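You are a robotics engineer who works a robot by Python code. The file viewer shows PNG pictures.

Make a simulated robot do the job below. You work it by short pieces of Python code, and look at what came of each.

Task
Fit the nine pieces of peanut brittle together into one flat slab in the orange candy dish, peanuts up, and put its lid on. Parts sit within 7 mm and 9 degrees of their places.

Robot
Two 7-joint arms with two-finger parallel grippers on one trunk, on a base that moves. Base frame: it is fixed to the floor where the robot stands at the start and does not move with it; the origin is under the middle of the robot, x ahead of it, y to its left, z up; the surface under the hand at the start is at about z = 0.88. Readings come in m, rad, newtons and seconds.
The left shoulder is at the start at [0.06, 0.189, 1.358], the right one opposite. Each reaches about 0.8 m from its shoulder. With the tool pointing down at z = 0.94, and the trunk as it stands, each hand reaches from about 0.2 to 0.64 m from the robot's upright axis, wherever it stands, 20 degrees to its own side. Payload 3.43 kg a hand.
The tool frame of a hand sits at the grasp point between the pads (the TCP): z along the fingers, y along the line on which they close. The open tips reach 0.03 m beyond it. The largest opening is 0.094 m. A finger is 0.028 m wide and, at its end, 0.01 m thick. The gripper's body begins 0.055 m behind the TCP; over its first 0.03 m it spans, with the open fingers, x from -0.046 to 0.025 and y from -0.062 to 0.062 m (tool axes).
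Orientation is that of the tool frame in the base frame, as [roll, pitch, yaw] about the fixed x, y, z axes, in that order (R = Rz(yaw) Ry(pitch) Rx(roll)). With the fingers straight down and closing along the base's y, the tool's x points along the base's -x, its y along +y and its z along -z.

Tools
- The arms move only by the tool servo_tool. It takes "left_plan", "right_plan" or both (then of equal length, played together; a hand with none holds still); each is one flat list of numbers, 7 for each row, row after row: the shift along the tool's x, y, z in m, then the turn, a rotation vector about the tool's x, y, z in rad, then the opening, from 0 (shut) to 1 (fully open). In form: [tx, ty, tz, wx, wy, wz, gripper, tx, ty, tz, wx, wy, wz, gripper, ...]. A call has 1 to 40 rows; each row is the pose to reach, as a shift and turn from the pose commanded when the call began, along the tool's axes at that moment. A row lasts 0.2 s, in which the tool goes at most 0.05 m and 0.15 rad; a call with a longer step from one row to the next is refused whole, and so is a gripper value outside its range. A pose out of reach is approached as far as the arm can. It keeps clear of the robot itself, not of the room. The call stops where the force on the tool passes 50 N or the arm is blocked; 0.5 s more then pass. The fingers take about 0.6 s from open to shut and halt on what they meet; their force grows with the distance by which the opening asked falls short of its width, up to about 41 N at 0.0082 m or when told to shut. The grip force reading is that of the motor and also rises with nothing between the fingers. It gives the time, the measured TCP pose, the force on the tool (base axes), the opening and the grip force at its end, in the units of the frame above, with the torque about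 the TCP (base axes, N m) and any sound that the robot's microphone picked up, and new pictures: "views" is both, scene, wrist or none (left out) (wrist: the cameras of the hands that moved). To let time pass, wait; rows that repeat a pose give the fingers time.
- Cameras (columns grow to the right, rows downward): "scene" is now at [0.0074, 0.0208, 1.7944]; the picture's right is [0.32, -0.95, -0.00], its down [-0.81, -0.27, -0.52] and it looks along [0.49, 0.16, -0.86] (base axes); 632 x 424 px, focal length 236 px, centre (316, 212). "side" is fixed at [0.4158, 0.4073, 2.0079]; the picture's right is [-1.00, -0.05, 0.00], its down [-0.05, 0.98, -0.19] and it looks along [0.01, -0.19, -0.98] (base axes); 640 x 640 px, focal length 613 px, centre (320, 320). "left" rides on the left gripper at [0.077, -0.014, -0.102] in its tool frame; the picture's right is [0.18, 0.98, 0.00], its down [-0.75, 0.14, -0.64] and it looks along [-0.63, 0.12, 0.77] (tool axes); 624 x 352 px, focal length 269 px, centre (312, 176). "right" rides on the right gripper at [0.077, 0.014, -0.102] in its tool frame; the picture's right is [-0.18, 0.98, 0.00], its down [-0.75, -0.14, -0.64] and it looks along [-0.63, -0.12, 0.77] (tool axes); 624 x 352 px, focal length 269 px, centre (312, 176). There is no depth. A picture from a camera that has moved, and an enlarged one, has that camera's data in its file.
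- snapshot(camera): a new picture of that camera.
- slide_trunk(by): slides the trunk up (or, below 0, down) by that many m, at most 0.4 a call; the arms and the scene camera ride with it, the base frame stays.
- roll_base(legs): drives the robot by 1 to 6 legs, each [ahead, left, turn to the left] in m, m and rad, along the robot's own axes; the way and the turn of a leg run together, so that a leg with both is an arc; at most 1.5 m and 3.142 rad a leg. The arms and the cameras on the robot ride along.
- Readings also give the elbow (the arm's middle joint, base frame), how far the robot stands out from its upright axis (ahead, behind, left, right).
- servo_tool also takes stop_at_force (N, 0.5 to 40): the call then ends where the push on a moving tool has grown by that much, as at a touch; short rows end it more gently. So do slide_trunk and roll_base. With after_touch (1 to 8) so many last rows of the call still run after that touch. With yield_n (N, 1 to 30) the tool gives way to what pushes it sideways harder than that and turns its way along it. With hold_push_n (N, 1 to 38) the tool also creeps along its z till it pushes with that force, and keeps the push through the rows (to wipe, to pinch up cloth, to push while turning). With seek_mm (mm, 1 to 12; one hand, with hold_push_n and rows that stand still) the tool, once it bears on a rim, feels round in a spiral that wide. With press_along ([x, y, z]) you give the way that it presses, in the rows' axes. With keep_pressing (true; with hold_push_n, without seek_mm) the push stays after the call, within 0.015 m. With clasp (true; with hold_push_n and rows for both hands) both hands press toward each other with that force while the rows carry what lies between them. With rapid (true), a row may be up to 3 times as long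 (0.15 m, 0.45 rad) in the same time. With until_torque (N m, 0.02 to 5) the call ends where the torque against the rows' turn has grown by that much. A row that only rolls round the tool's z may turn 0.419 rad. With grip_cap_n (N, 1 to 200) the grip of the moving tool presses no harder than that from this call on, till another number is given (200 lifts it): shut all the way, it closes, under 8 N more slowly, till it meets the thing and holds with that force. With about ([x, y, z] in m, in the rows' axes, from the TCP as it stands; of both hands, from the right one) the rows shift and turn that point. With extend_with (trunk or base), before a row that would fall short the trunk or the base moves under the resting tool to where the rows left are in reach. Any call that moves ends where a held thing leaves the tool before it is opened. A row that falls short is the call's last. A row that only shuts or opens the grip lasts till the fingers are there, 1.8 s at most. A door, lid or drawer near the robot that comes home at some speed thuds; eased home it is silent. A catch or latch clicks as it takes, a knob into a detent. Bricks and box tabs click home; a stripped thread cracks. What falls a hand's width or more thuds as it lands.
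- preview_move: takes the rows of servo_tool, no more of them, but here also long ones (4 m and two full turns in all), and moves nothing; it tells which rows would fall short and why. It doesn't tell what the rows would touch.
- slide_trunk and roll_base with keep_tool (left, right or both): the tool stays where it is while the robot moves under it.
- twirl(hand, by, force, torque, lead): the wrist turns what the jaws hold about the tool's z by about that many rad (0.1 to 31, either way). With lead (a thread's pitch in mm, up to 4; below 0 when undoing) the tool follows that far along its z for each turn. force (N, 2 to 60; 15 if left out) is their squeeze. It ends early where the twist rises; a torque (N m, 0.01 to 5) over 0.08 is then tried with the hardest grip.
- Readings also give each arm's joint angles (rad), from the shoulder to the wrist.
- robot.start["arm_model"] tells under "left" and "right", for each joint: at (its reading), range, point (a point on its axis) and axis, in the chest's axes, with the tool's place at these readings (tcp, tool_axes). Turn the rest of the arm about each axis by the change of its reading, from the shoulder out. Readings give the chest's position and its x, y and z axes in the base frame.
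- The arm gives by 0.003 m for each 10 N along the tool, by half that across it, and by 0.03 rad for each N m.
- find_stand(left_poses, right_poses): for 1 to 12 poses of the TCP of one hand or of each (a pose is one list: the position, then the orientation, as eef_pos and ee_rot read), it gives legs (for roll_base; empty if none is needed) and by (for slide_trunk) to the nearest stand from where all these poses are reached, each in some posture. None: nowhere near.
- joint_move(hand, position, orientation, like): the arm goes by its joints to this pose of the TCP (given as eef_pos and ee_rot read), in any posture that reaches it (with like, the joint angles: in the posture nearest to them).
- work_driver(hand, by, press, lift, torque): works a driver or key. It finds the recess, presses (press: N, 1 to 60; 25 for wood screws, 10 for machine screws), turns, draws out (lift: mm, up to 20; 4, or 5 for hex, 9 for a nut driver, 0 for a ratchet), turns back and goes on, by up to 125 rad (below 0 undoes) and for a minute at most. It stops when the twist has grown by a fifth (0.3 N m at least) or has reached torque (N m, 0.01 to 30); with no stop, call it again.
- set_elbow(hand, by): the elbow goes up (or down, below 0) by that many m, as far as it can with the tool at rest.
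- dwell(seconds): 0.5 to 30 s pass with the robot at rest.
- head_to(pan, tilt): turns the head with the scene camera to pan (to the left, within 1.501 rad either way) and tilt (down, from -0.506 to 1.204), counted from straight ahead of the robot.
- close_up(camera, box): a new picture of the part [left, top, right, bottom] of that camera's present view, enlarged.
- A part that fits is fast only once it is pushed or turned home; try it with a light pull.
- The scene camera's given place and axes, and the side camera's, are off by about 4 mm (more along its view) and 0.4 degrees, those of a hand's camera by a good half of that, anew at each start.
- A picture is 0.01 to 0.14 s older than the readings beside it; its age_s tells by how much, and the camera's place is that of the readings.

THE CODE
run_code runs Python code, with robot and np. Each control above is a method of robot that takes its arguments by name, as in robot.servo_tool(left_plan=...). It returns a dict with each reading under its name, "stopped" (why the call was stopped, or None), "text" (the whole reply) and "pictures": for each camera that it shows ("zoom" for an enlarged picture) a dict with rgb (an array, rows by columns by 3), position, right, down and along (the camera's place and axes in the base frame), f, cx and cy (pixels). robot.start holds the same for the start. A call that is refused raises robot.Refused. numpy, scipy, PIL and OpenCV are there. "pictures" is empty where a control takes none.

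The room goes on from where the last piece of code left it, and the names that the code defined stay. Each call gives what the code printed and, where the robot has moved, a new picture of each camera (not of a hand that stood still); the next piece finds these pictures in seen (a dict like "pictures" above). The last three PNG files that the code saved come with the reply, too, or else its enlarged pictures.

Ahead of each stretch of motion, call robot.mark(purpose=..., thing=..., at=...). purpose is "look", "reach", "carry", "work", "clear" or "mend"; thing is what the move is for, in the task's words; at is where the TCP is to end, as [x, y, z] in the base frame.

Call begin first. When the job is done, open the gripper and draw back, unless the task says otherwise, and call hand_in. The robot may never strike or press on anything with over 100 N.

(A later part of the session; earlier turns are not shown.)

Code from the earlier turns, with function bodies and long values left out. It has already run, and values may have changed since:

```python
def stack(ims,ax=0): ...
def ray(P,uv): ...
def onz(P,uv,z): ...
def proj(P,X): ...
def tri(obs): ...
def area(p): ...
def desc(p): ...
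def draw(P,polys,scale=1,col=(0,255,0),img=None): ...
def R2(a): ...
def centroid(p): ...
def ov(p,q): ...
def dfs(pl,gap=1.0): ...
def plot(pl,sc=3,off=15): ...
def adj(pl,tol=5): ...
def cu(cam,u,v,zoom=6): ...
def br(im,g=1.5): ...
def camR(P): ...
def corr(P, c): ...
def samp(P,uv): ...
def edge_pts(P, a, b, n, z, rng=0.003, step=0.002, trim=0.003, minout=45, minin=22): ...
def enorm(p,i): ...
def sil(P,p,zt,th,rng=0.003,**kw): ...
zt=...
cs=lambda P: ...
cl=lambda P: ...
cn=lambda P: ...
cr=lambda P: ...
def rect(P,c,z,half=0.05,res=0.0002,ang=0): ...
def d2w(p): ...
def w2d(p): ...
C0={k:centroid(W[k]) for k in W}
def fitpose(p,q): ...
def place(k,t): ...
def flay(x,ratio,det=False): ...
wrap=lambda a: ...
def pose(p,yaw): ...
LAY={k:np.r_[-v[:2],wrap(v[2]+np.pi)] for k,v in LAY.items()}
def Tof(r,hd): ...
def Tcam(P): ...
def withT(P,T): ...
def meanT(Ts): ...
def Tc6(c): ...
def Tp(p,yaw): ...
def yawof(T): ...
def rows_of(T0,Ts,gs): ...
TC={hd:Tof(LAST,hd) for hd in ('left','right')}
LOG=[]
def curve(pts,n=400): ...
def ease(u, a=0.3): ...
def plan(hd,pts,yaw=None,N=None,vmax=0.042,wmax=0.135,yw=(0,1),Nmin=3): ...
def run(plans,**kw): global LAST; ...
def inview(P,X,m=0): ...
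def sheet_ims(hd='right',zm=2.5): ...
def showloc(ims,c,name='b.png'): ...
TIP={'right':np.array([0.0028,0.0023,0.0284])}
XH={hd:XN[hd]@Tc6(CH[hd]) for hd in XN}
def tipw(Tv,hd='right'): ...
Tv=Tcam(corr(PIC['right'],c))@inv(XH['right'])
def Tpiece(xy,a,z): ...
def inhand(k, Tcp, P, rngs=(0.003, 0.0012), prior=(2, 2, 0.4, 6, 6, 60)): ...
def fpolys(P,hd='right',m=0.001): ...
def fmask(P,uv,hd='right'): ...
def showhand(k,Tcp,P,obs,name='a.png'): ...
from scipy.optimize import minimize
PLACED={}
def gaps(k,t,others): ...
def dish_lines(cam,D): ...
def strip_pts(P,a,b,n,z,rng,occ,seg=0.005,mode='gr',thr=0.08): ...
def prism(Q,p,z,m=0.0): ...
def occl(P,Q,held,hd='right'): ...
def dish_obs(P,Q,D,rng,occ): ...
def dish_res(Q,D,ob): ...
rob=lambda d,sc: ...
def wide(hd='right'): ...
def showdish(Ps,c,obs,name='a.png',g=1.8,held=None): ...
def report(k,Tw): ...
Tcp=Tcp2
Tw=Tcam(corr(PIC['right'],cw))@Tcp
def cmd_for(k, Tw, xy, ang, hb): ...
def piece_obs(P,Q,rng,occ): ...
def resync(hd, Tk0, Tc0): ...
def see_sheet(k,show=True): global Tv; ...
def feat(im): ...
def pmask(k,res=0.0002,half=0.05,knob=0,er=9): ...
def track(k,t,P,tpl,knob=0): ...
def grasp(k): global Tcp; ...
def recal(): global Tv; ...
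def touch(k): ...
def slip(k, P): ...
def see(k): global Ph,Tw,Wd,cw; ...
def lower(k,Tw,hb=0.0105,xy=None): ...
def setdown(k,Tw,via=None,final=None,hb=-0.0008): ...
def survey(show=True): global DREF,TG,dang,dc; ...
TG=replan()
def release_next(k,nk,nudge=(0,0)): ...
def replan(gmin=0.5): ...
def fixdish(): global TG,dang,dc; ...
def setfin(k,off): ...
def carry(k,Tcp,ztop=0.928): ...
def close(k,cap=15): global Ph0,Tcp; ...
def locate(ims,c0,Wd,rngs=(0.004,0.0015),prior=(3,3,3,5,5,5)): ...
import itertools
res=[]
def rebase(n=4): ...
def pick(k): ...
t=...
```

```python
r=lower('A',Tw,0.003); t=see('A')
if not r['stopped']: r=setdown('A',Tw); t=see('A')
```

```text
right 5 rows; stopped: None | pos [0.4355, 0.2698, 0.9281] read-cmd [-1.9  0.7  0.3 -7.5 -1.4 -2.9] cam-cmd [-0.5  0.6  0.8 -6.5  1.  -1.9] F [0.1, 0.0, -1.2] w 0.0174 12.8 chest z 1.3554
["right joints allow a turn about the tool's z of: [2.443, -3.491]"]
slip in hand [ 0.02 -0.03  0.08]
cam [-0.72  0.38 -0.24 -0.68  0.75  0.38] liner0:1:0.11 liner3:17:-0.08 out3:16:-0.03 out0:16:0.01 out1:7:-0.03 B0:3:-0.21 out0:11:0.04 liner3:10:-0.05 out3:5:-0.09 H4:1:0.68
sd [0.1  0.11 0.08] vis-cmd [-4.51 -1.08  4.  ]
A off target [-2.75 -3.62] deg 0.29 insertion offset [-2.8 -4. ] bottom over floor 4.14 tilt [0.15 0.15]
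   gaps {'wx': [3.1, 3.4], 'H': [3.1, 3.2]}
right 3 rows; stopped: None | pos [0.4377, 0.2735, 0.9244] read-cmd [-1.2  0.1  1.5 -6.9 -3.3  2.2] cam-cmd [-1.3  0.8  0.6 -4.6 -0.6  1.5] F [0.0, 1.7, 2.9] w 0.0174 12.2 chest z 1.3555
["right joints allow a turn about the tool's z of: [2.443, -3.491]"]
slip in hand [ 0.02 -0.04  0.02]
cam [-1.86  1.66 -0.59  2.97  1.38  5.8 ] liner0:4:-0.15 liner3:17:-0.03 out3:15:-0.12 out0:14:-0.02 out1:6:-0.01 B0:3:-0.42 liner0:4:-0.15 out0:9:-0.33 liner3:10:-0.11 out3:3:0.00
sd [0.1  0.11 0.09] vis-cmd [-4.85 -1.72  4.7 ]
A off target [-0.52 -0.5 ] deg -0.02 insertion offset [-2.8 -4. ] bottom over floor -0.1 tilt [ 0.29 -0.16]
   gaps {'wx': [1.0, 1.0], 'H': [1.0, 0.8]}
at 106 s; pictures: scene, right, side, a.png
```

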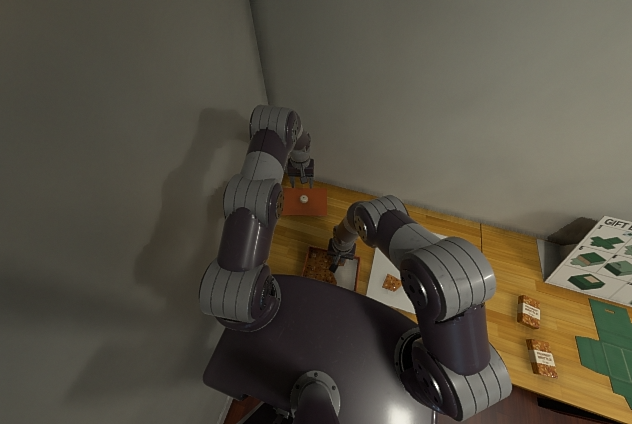

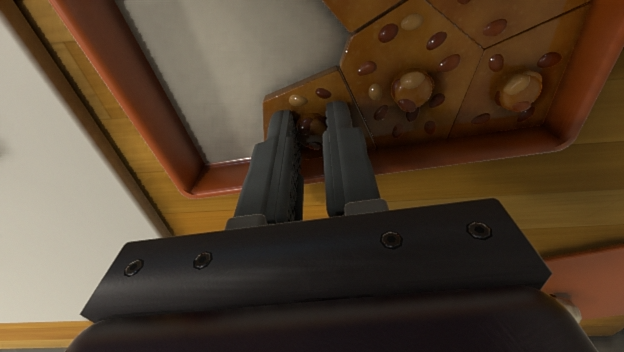

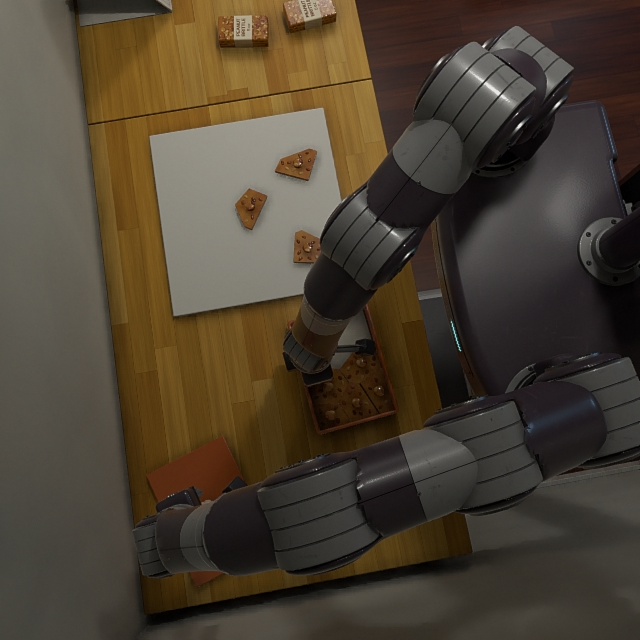

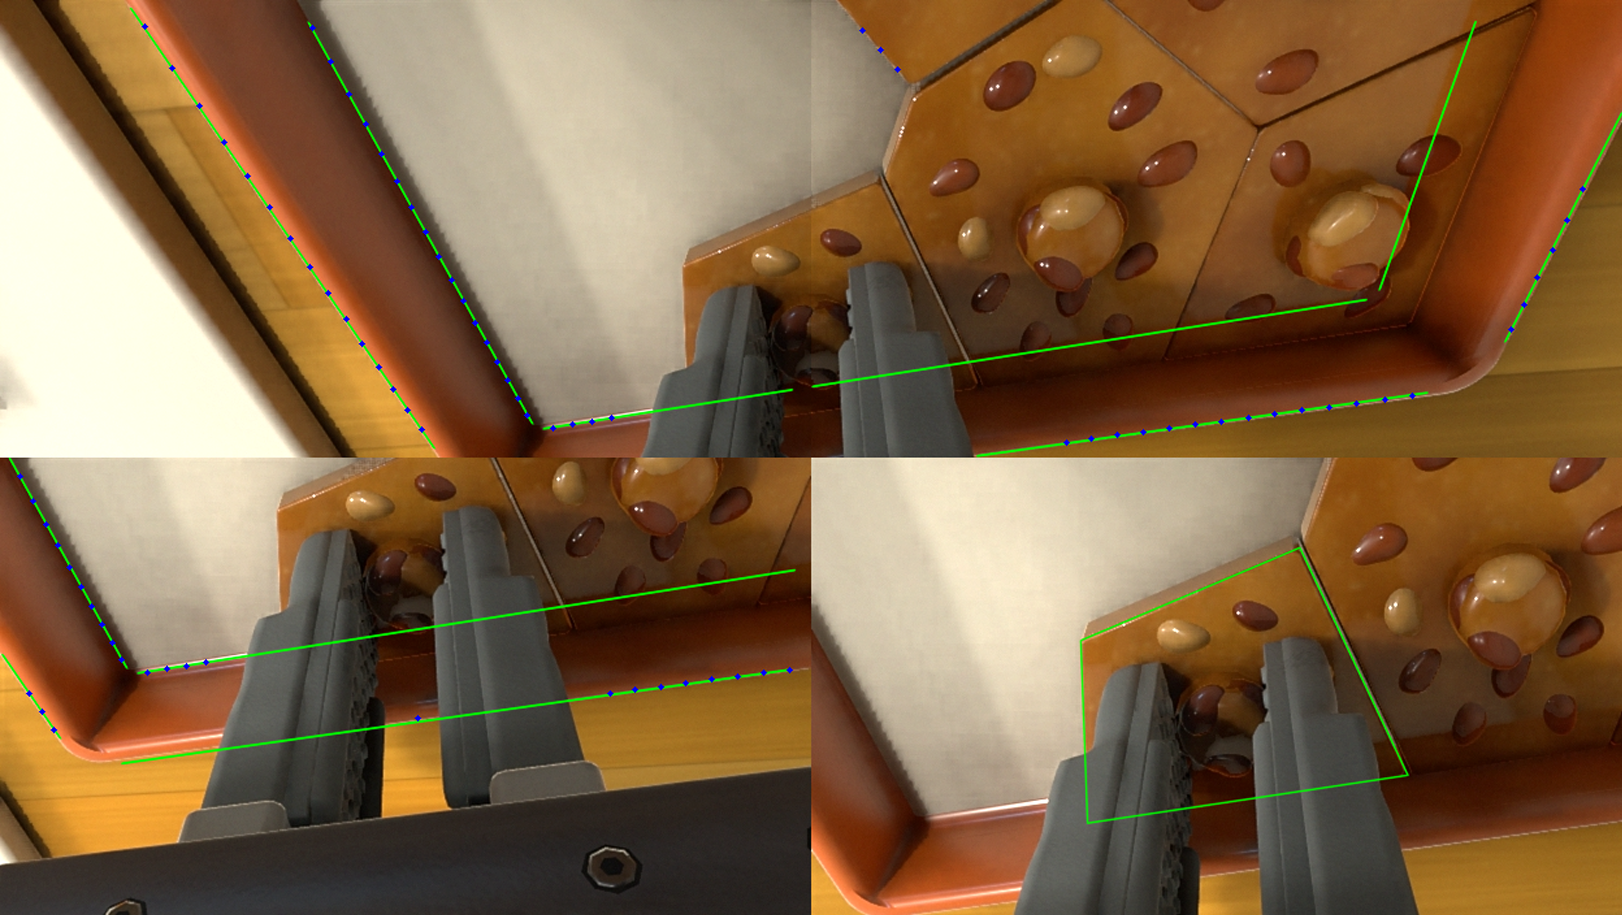

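```python
if release_next('A','E'): see_sheet('E',False); survey(); fixdish()
```

```text
right 1 rows; stopped: None | pos [0.4379, 0.2733, 0.9242] read-cmd [-1.  -0.1  1.3 -0.9 -2.4  4.2] cam-cmd [-1.1  0.7  0.5 -2.9  0.3  1.5] F [-0.4, -0.1, 1.7] w 0.0243 0.3 chest z 1.3554
["right joints allow a turn about the tool's z of: [2.443, -3.491]"]
right 12 rows; stopped: None | pos [0.5692, -0.0159, 0.9498] read-cmd [-1.7  0.7 -0.1 -2.3 -4.5  2.5] cam-cmd [-2.3  0.9  0.4 -4.5 -1.5 -1.3] F [0.8, 0.4, 0.4] w 0.03 0.1 chest z 1.3555
["right joints allow a turn about the tool's z of: [2.618, -3.316]"]
['C', 'E'] [ 0.94  0.02 -0.32  0.36  1.46 -1.58] 2.7 tip-knob [-1.93  1.81 20.61] vis-cmd [-6.22  0.98  3.37]
dish moved since start [0.03 0.07] -0.01
  G change [-0.07 -0.02 -0.03] off even layout [0.53 0.73 0.15]
  D change [-0.06 -0.06  0.01] off even layout [ 1.25  0.71 -0.02]
  F change [ 0.01 -0.18 -0.01] off even layout [-0.41  0.78 -0.17]
  H change [-0.19  0.03 -0.04] off even layout [0.86 1.81 0.11]
  B change [-0.06 -0.08  0.01] off even layout [ 0.41  1.97 -0.22]
 texture [ 0.74  1.1  -0.02]
  A change [0.79 1.27 0.09] off even layout [0.87 3.17 0.07]
  gaps A {'wx': [0.2, 0.3], 'H': [0.1, 0.0]}
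  plan {'E': 2.4, 'C': 1.45, 'I': 2.4}
E [ 0.7 -0.9] [-2.1  2.1] 2.4
C [-0.6 -0.3] [1.1 2.3] 1.45
I [0.2 0.3] [0.2 0.3] 2.4
at 110 s; pictures: scene, right, side, c.png
```

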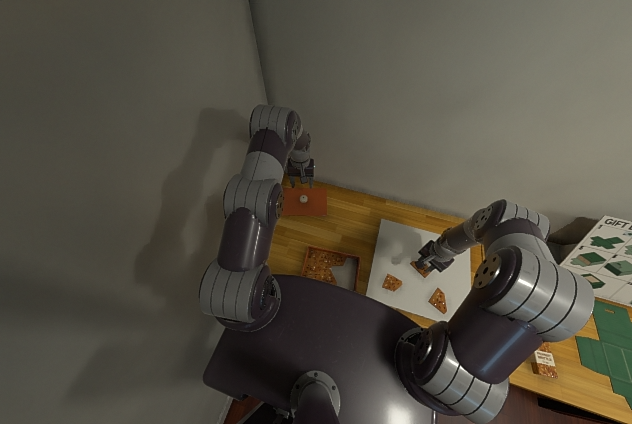

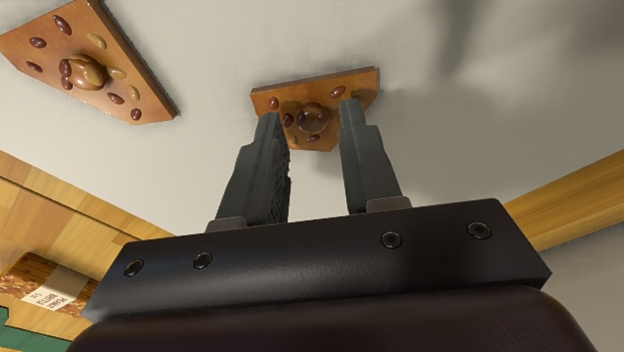

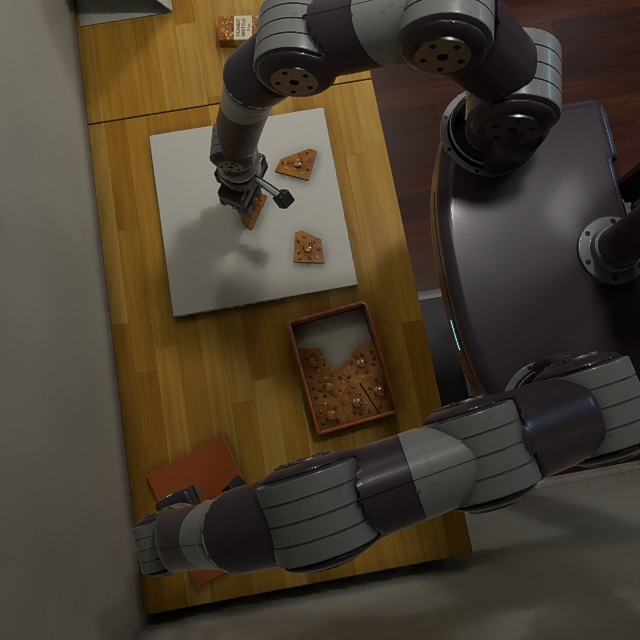

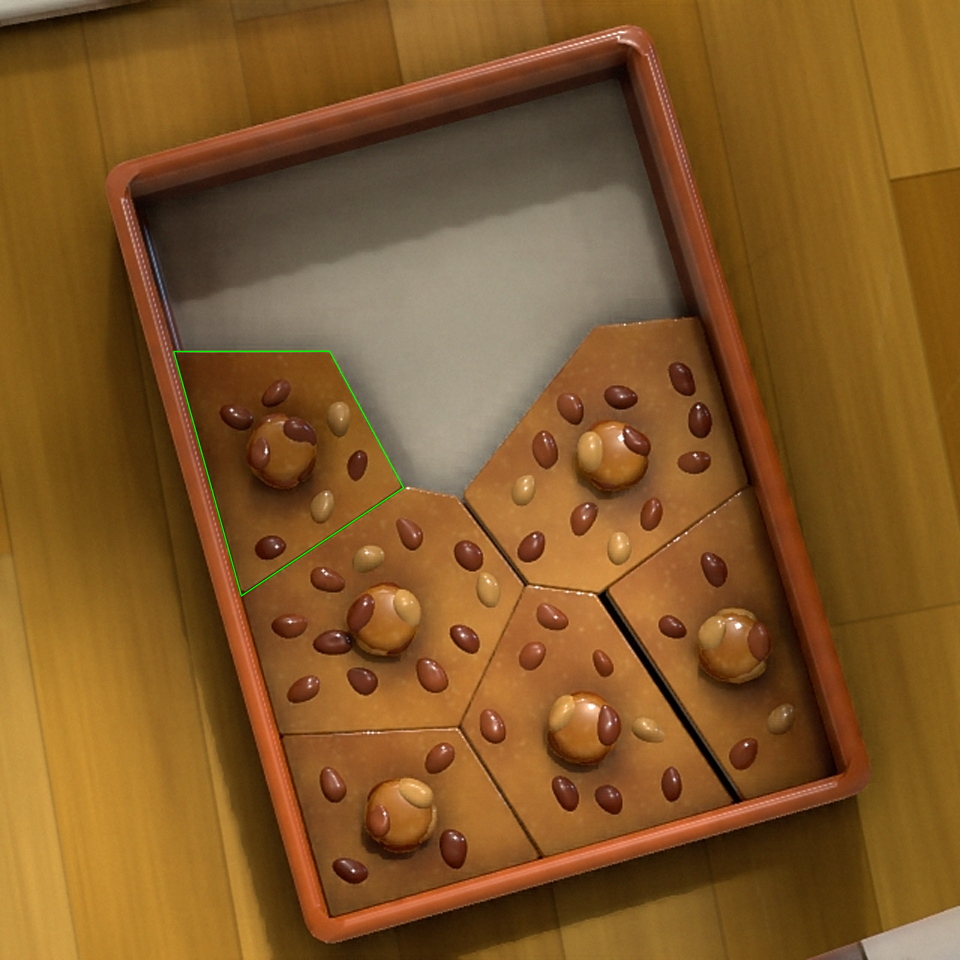

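```python
def room(k,oth):
    f=lambda x:np.concatenate(list(gaps(k,LAY[k]+[x[0],x[1],x[2]/57.3],oth).values()))-x[3]
    s=minimize(lambda x:-x[3]+0.002*(x[:3]**2).sum(),np.zeros(4),constraints={'type':'ineq','fun':f},method='SLSQP'); return s.x
for ye,yc in ((-0.9,-0.3),(0.5,0.3),(1,0.5),(1.5,1)):
    print(ye,yc,room('I',dict(PLACED,E=LAY['E']+[0.9,ye,0],C=LAY['C']+[-0.3,yc,0])).round(2))
setfin('E',[0.9,0.8]); TG['E']=(TG['E'][0],np.array([-4.0,1.2]),3); print({a:b.round(1).tolist() for a,b in gaps('E',TG['E'][0]+[-4,1.2,0],PLACED).items()})
if pick('E') and carry('E',Tcp): t=see('E')
```

```text
-0.9 -0.3 [ 0.32  0.72 -0.09  2.32]
0.5 0.3 [ 0.37  1.07 -0.22  2.12]
1 0.5 [ 0.24  1.21 -0.27  1.96]
1.5 1 [ 0.22  1.43 -0.27  1.77]
final gaps {'wy': [2.0, 2.0], 'wx': [0.1, 0.2], 'A': [3.7, 3.7]}
{'wy': [3.2, 3.2], 'wx': [4.1, 4.2], 'A': [3.6, 3.6]}
CH [ 0.13  1.02  4.42 -2.8  -2.79 -1.6 ] WOFF [-4.19 -0.88  2.82] TIP [-0.96  0.15 30.  ] rms [1.01 0.98 0.78 1.2  1.11 1.88]
right 8 rows; stopped: stopped in row 8 (right hand): the force on the tool changed by as much as was asked; the commanded pose now lies on the row's line, as far along as the tool got | pos [0.5728, -0.0179, 0.9293] read-cmd [-0.   0.5  2.5 -1.6 -2.6  2.5] cam-cmd [-0.6  0.3  3.1 -2.5 -1.1  0.4] F [-0.7, 0.3, -0.3] w 0.03 0.1 chest z 1.3555
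["right joints allow a turn about the tool's z of: [2.618, -3.316]", "stopped in row 8 (right hand): the force on the tool changed by as much as was asked; the commanded pose now lies on the row's line, as far along as the tool got"]
['C', 'E'] [ 1.25 -0.65 -1.14  0.79  0.26 -0.77] 2.5 tip-knob [0.79 0.22 0.42] vis-cmd [-7.    1.77  3.6 ]
right 2 rows; stopped: None | pos [0.5732, -0.0179, 0.9292] read-cmd [-1.4  1.   0.4 -0.2  1.1  1.5] cam-cmd [-1.1  0.9  1.6 -2.4  0.5  1.6] F [-0.3, 0.0, 2.9] w 0.0168 12.2 chest z 1.3556
["right joints allow a turn about the tool's z of: [2.618, -3.316]"]
moved by the grip [ 0.82 -0.18 -0.1  -0.01 -0.2   7.97] [0.11 0.1  0.17 1.49 1.46 3.97] piece-tip [-0.16  0.12  0.2 ]
right 25 rows; stopped: None | pos [0.4382, 0.2186, 0.9551] read-cmd [-2.3  1.7 -0.3  2.4 -0.9 -1. ] cam-cmd [-2.6  1.6 -0.8  2.6  0.3 -0.9] F [1.0, 0.0, -0.4] w 0.0168 12.2 chest z 1.355
["right joints allow a turn about the tool's z of: [4.014, -1.92]"]
slip in hand [-0.08  0.08  0.11]
cam [-1.34  0.55 -1.07  2.28 -0.19 -0.66] liner0:2:-0.03 out0:5:-0.02 in3:7:-0.01 liner2:12:0.02 out2:17:-0.18 in3:17:-0.13 B5:5:-0.01 B0:8:-0.06 liner0:1:-0.03 out0:5:-0.02 liner2:3:0.02 B5:5:0.01 B0:8:-0.06
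sd [0.1  0.11 0.15] vis-cmd [-5.32  0.42  3.05]
E off target [-4.66  2.79] deg -0.03 insertion offset [-4.   1.2] bottom over floor 30.72 tilt [0.1  0.03]
   gaps {'wy': [4.8, 4.8], 'wx': [4.8, 4.8], 'A': [2.3, 2.2]}
at 119 s; pictures: scene, right, side, b.png, a.png
```

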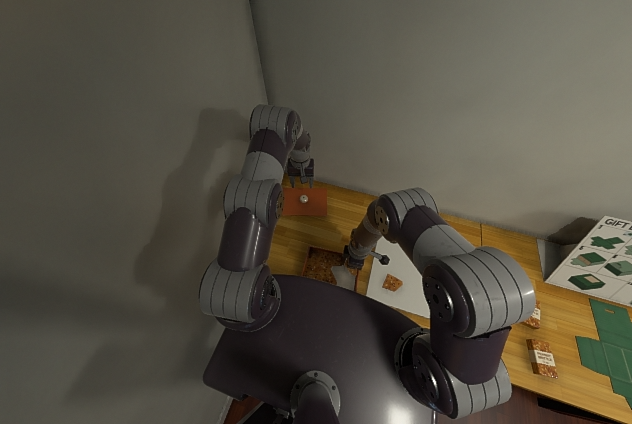

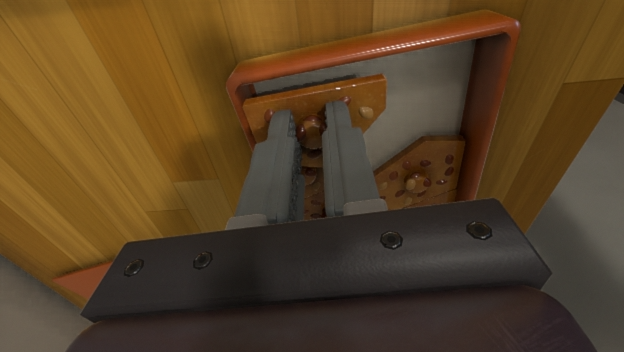

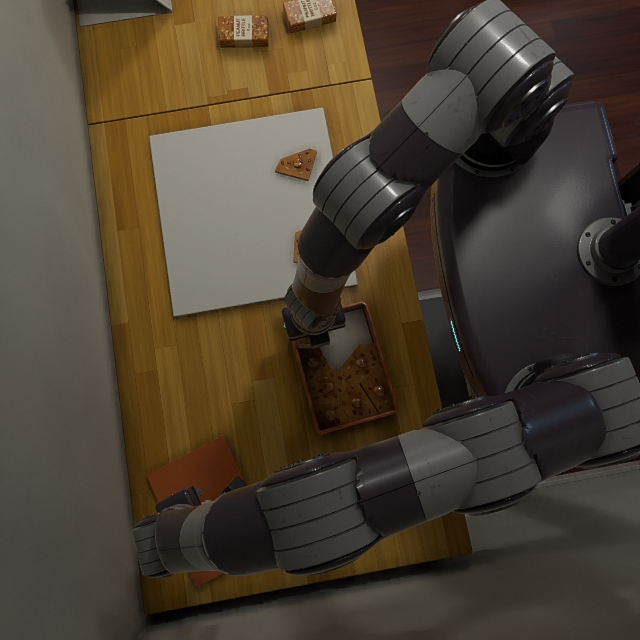

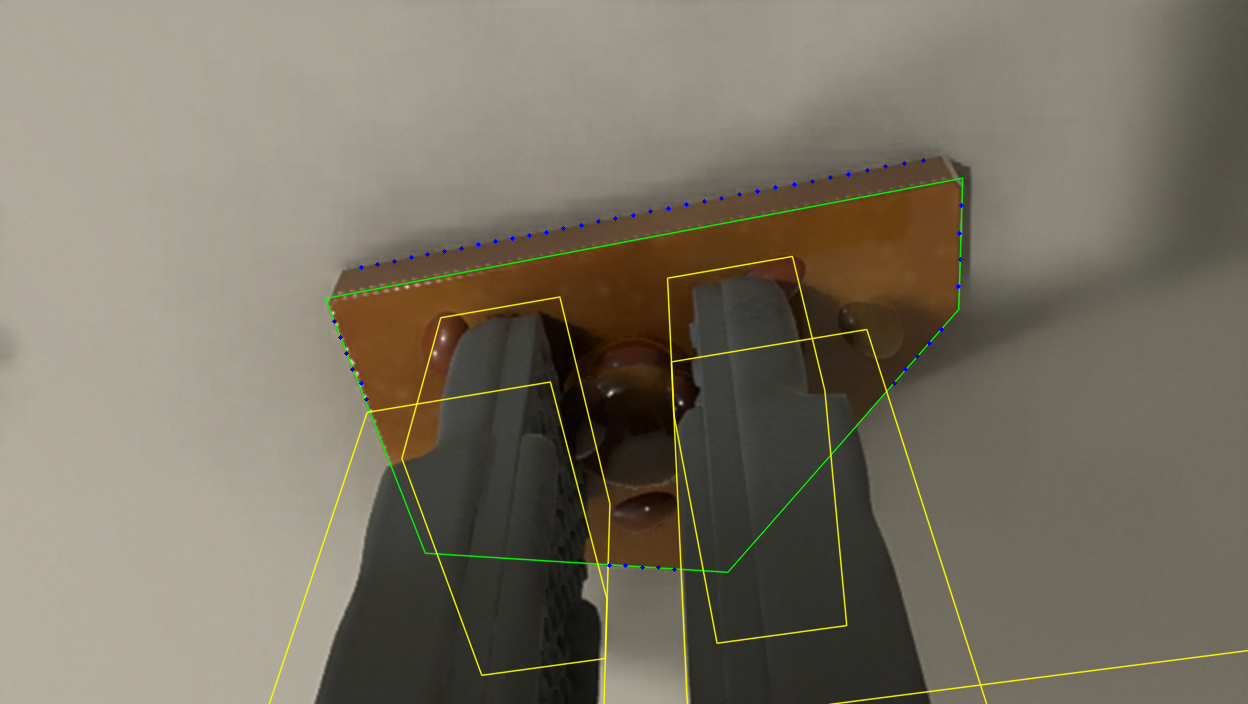

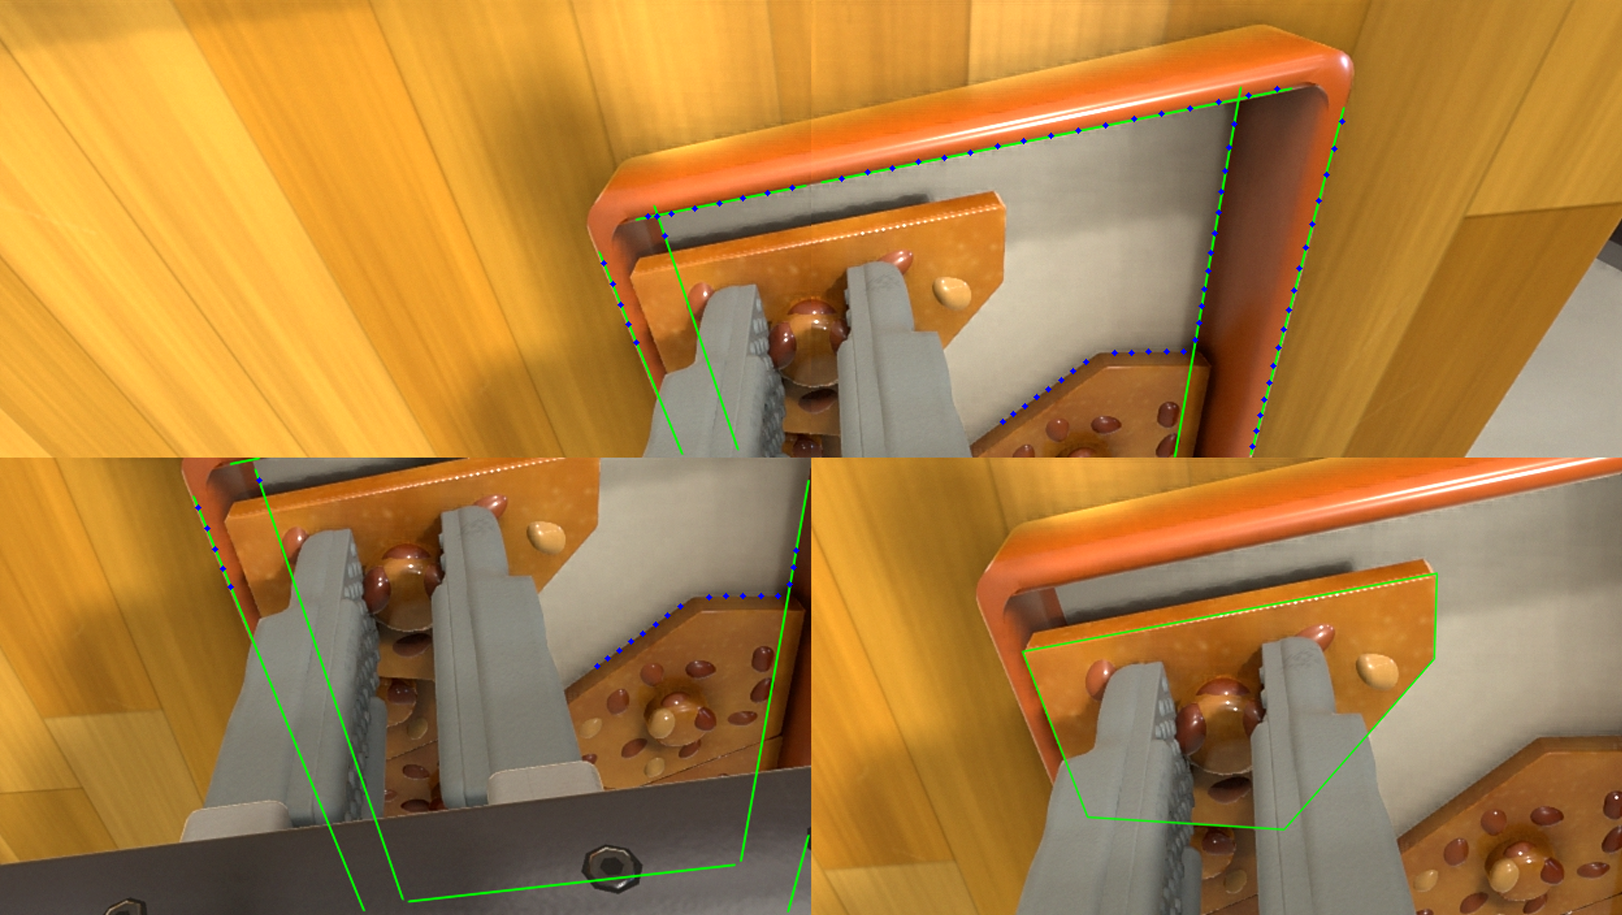

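```python
r=lower('E',Tw,0.003); t=see('E')
if not r['stopped']: r=setdown('E',Tw,hb=-0.0005); t=see('E')
```

```text
right 5 rows; stopped: None | pos [0.4392, 0.217, 0.928] read-cmd [-2.5  1.4  0.3  2.7 -1.9 -1.5] cam-cmd [-2.7  1.7  0.4  3.1 -0.2 -2.4] F [0.6, 0.0, 0.2] w 0.0168 12.3 chest z 1.355
["right joints allow a turn about the tool's z of: [4.014, -1.92]"]
slip in hand [ 0.05  0.05 -0.07]
cam [-1.67  0.15 -1.35  2.68 -0.41 -1.27] out0:4:-0.03 liner2:12:0.02 out2:12:-0.15 in3:11:-0.11 B5:5:-0.05 B0:3:-0.05 out0:4:-0.04 B5:3:-0.01 B0:8:-0.05
sd [0.09 0.15 0.14] vis-cmd [-4.96  0.01  4.14]
E off target [-3.79  0.7 ] deg -0.07 insertion offset [-4.   1.2] bottom over floor 4.09 tilt [0.04 0.02]
   gaps {'wy': [2.7, 2.7], 'wx': [3.9, 4.0], 'A': [4.1, 4.0]}
right 3 rows; stopped: None | pos [0.4429, 0.2161, 0.9237] read-cmd [-2.6 -0.   0.6  4.3 -0.3 -2.7] cam-cmd [-1.   1.   0.8  3.9 -1.6 -2.8] F [-0.8, 1.1, 1.0] w 0.0168 11.9 chest z 1.355
["right joints allow a turn about the tool's z of: [4.014, -1.92]"]
slip in hand [-0.09  0.06  0.03]
cam [ 0.38  0.09 -1.13  2.75  0.44 -0.69] out0:3:-0.03 liner2:12:0.02 out2:11:-0.16 in3:12:-0.10 B5:5:-0.07 B0:1:-0.05 out0:3:-0.04 B5:2:-0.03 B0:7:-0.05
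sd [0.09 0.15 0.15] vis-cmd [-5.43 -0.8   4.36]
E off target [-0.7  -0.62] deg -0.02 insertion offset [-4.   1.2] bottom over floor -0.28 tilt [ 0.01 -0.02]
   gaps {'wy': [1.4, 1.4], 'wx': [0.8, 0.9], 'A': [4.5, 4.5]}
at 121 s; pictures: scene, right, side, a.png
```

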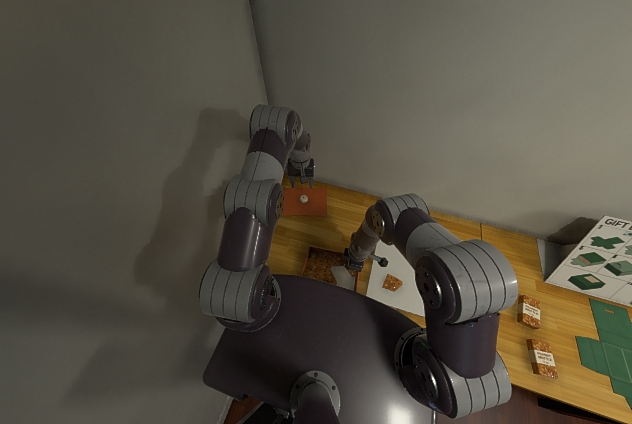

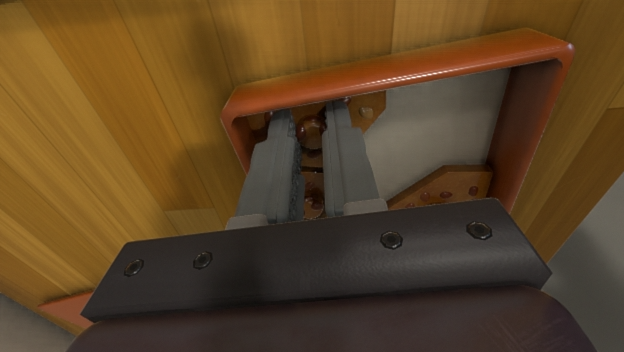

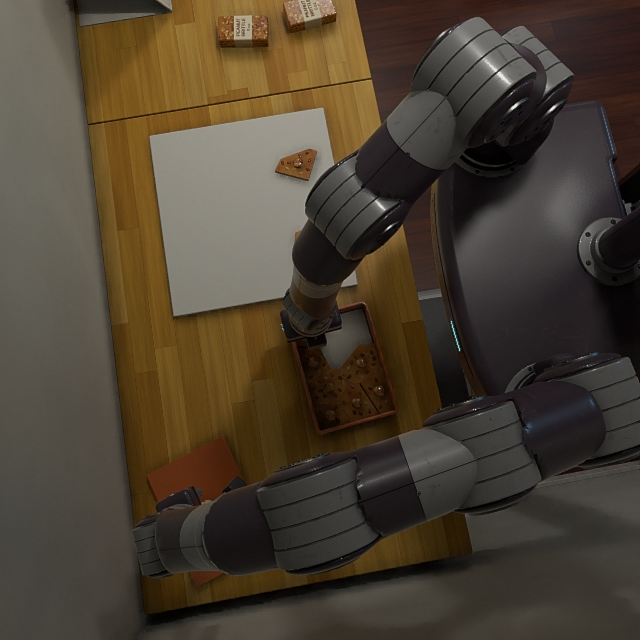

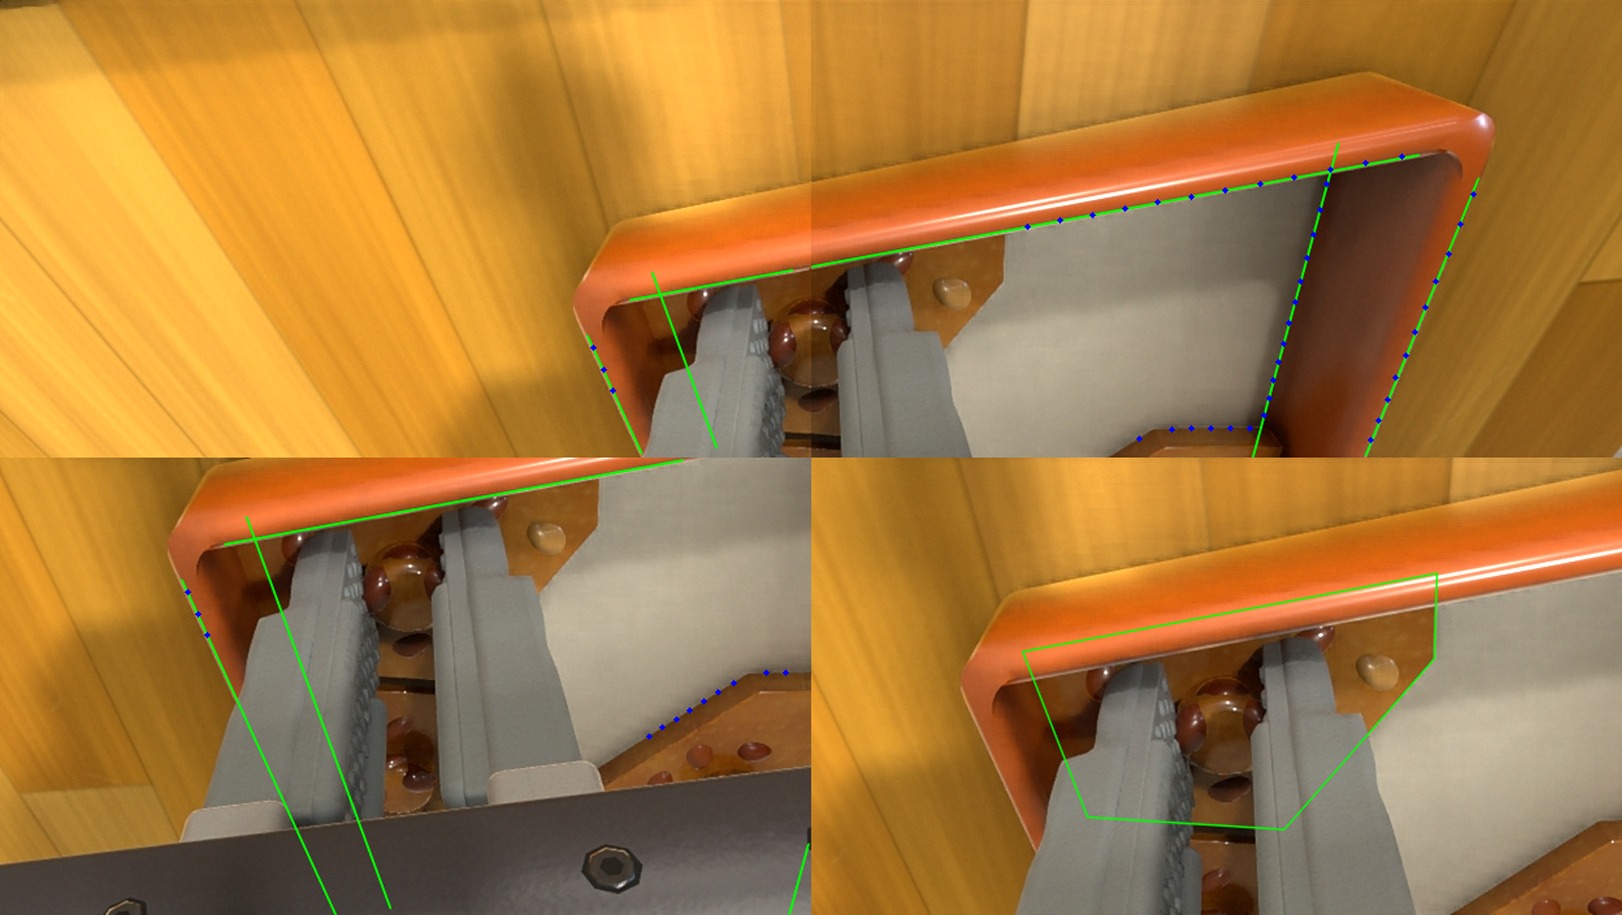

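```python
rebase()
if release_next('E','C',(0.8,0.9)): see_sheet('C',False); survey(); fixdish()
```

```text
rebase [-2.005   1.1598  0.3853]
right 1 rows; stopped: None | pos [0.4429, 0.2167, 0.9246] read-cmd [-1.  -1.7  1.1  2.4 -0.9 -2.7] cam-cmd [-0.4 -0.9 -0.3  2.  -0.6 -2.9] F [-2.0, -0.3, 2.5] w 0.0168 12.2 chest z 1.356
["right joints allow a turn about the tool's z of: [4.014, -1.92]"]
right 1 rows; stopped: None | pos [0.4441, 0.2181, 0.9234] read-cmd [ 0.2 -0.3 -0.1  0.5 -1.5 -2.7] cam-cmd [ 0.5 -0.4  0.7  1.7  0.8 -2.5] F [-0.4, 0.0, 1.4] w 0.0235 0.1 chest z 1.3559
["right joints allow a turn about the tool's z of: [4.014, -1.92]"]
right 23 rows; stopped: None | pos [0.484, -0.1082, 0.9506] read-cmd [-1.3 -0.4  0.7 -2.8 -0.4  0.8] cam-cmd [-0.8  0.5  0.8 -1.8  1.6  0.5] F [0.1, -0.2, -0.3] w 0.0297 0.0 chest z 1.3574
["right joints allow a turn about the tool's z of: [5.934, -5.585]"]
['C', 'I'] [ 1.06 -0.26  0.19  0.59  0.23 -0.45] 1.4 tip-knob [-0.52  1.53 20.43] vis-cmd [-4.64  0.71  3.26]
dish moved since start [0.02 0.02] -0.0
  G change [-0.02 -0.01  0.  ] off even layout [0.56 0.77 0.14]
  D change [-0.02 -0.01 -0.  ] off even layout [ 1.29  0.75 -0.03]
  F change [-0.03 -0.02  0.01] off even layout [-0.38  0.82 -0.16]
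  H change [-0.03 -0.01  0.  ] off even layout [0.89 1.85 0.1 ]
  B change [-0.02 -0.01  0.  ] off even layout [ 0.44  2.03 -0.23]
  A change [-0.04  0.   -0.03] off even layout [0.88 3.22 0.04]
 texture [-0.38 -0.48 -0.1 ]
  E change [-0.16 -0.72 -0.1 ] off even layout [ 0.84  0.35 -0.12]
  gaps E {'wy': [1.6, 1.5], 'wx': [0.2, 0.2], 'A': [4.2, 4.1]}
  plan {'C': 1.46, 'I': 2.17}
C [-0.6 -0.8] [1.2 2.7] 1.47
I [-0.1  0.2] [-0.1  0.2] 2.17
at 128 s; pictures: scene, right, side, c.png
```

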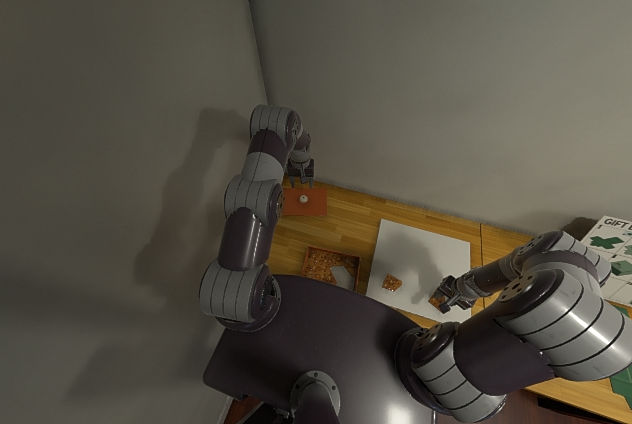

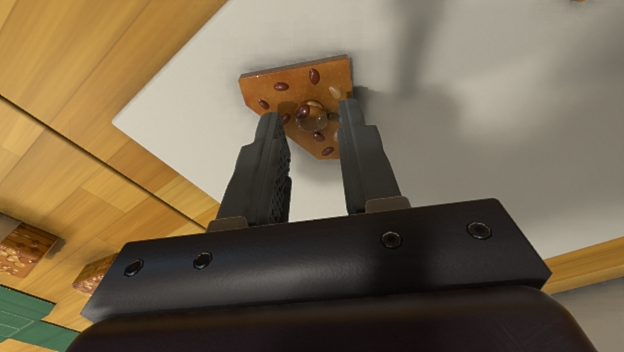

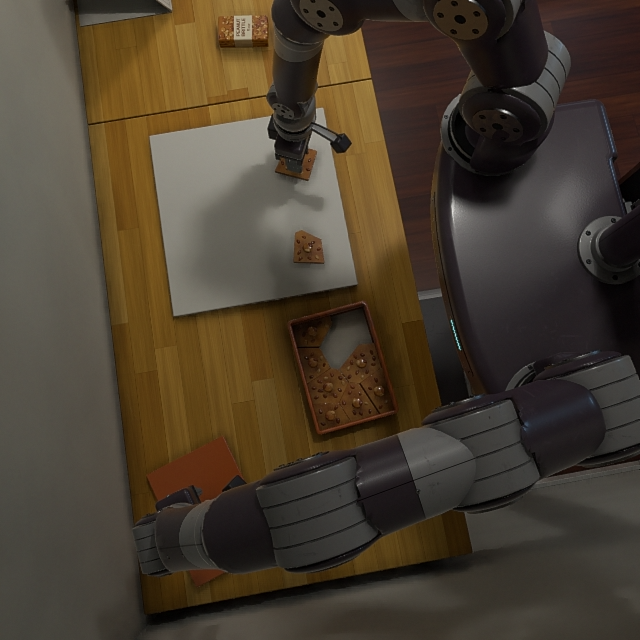

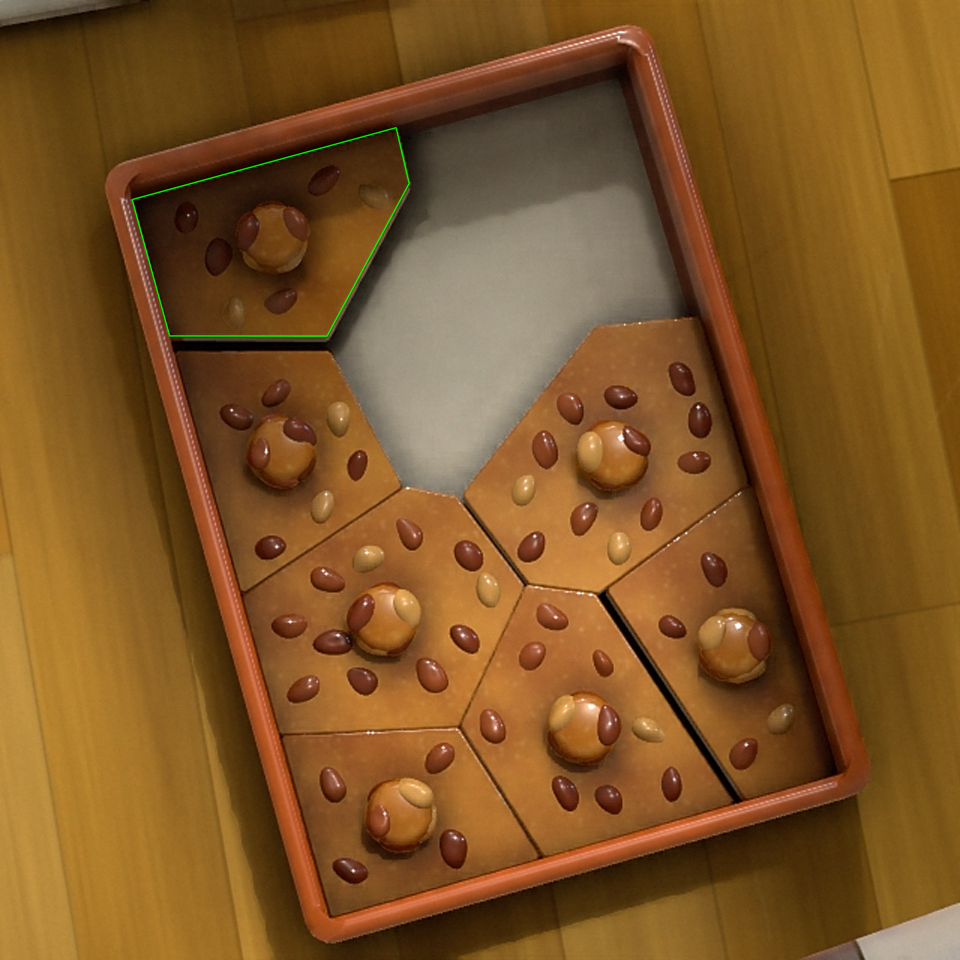

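```python
TG['C']=(LAY['C']+[0.1,0.3,0],np.array([0.5,0.8]),1.45); print({a:b.round(1).tolist() for a,b in gaps('C',TG['C'][0]+[0.5,0.8,0],PLACED).items()})
if pick('C') and carry('C',Tcp): t=see('C')
```

```text
{'wx': [1.6, 1.5], 'wy': [2.3, 2.2], 'B': [2.3, 2.5], 'E': [1.4, 1.5]}
CH [ 0.11  0.82  4.2  -2.56 -2.78 -1.7 ] WOFF [-3.9  -0.82  2.87] TIP [-0.64  0.18 29.98] rms [0.99 1.01 0.77 1.32 1.04 1.78]
right 8 rows; stopped: stopped in row 7 (right hand): the force on the tool changed by as much as was asked; the commanded pose now lies on the row's line, as far along as the tool got | pos [0.488, -0.109, 0.9301] read-cmd [ 2.2  0.3  3.2 -2.3  1.6  0.8] cam-cmd [ 1.5 -0.6  3.8 -2.7  0.4  1.4] F [0.1, -1.2, 0.6] w 0.0297 0.1 chest z 1.3574
["right joints allow a turn about the tool's z of: [5.934, -5.585]", "stopped in row 7 (right hand): the force on the tool changed by as much as was asked; the commanded pose now lies on the row's line, as far along as the tool got"]
['C', 'I'] [ 1.32 -0.97 -0.15  0.88  0.19 -0.38] 1.8 tip-knob [ 1.63 -0.49  0.4 ] vis-cmd [-4.97  1.32  3.1 ]
right 2 rows; stopped: None | pos [0.4848, -0.1091, 0.931] read-cmd [-3.2  1.4  1.7 -0.4  1.1  0.8] cam-cmd [-1.3  2.1  0.4  0.1 -0.2  0.3] F [0.5, 1.2, 2.5] w 0.0165 11.4 chest z 1.3574
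["right joints allow a turn about the tool's z of: [5.934, -5.585]"]
moved by the grip [  1.29  -0.26  -0.32   0.13  -0.3  -13.58] [0.11 0.09 0.19 1.49 1.48 2.82] piece-tip [0.38 0.04 0.42]
right 24 rows; stopped: None | pos [0.3632, 0.2015, 0.9564] read-cmd [-4.1  0.8  0.9 -1.7 -4.4 -0.2] cam-cmd [-3.  -0.2  1.2 -2.5 -4.  -1.1] F [0.1, -0.5, 0.1] w 0.0165 12.8 chest z 1.3547
["right joints allow a turn about the tool's z of: [6.283, -4.887]"]
slip in hand [-0.02  0.09  0.03]
cam [-1.66  0.32  1.4   1.93 -0.4   1.66] out0:10:0.03 in3:18:-0.40 A1:4:-0.02 E0:6:0.20 liner2:1:0.56 out2:6:0.02 in3:3:-0.11 out0:7:0.04 out2:3:-0.17 A1:4:-0.03 E0:7:0.32
sd [0.09 0.12 0.22] vis-cmd [-5.2   0.06  3.11]
C off target [-0.46  2.04] deg -0.15 insertion offset [0.5 0.8] bottom over floor 30.73 tilt [-0.2   0.25]
   gaps {'wx': [0.7, 0.4], 'wy': [3.7, 3.3], 'B': [1.2, 1.3], 'E': [2.5, 2.5]}
at 137 s; pictures: scene, right, side, b.png, a.png
```

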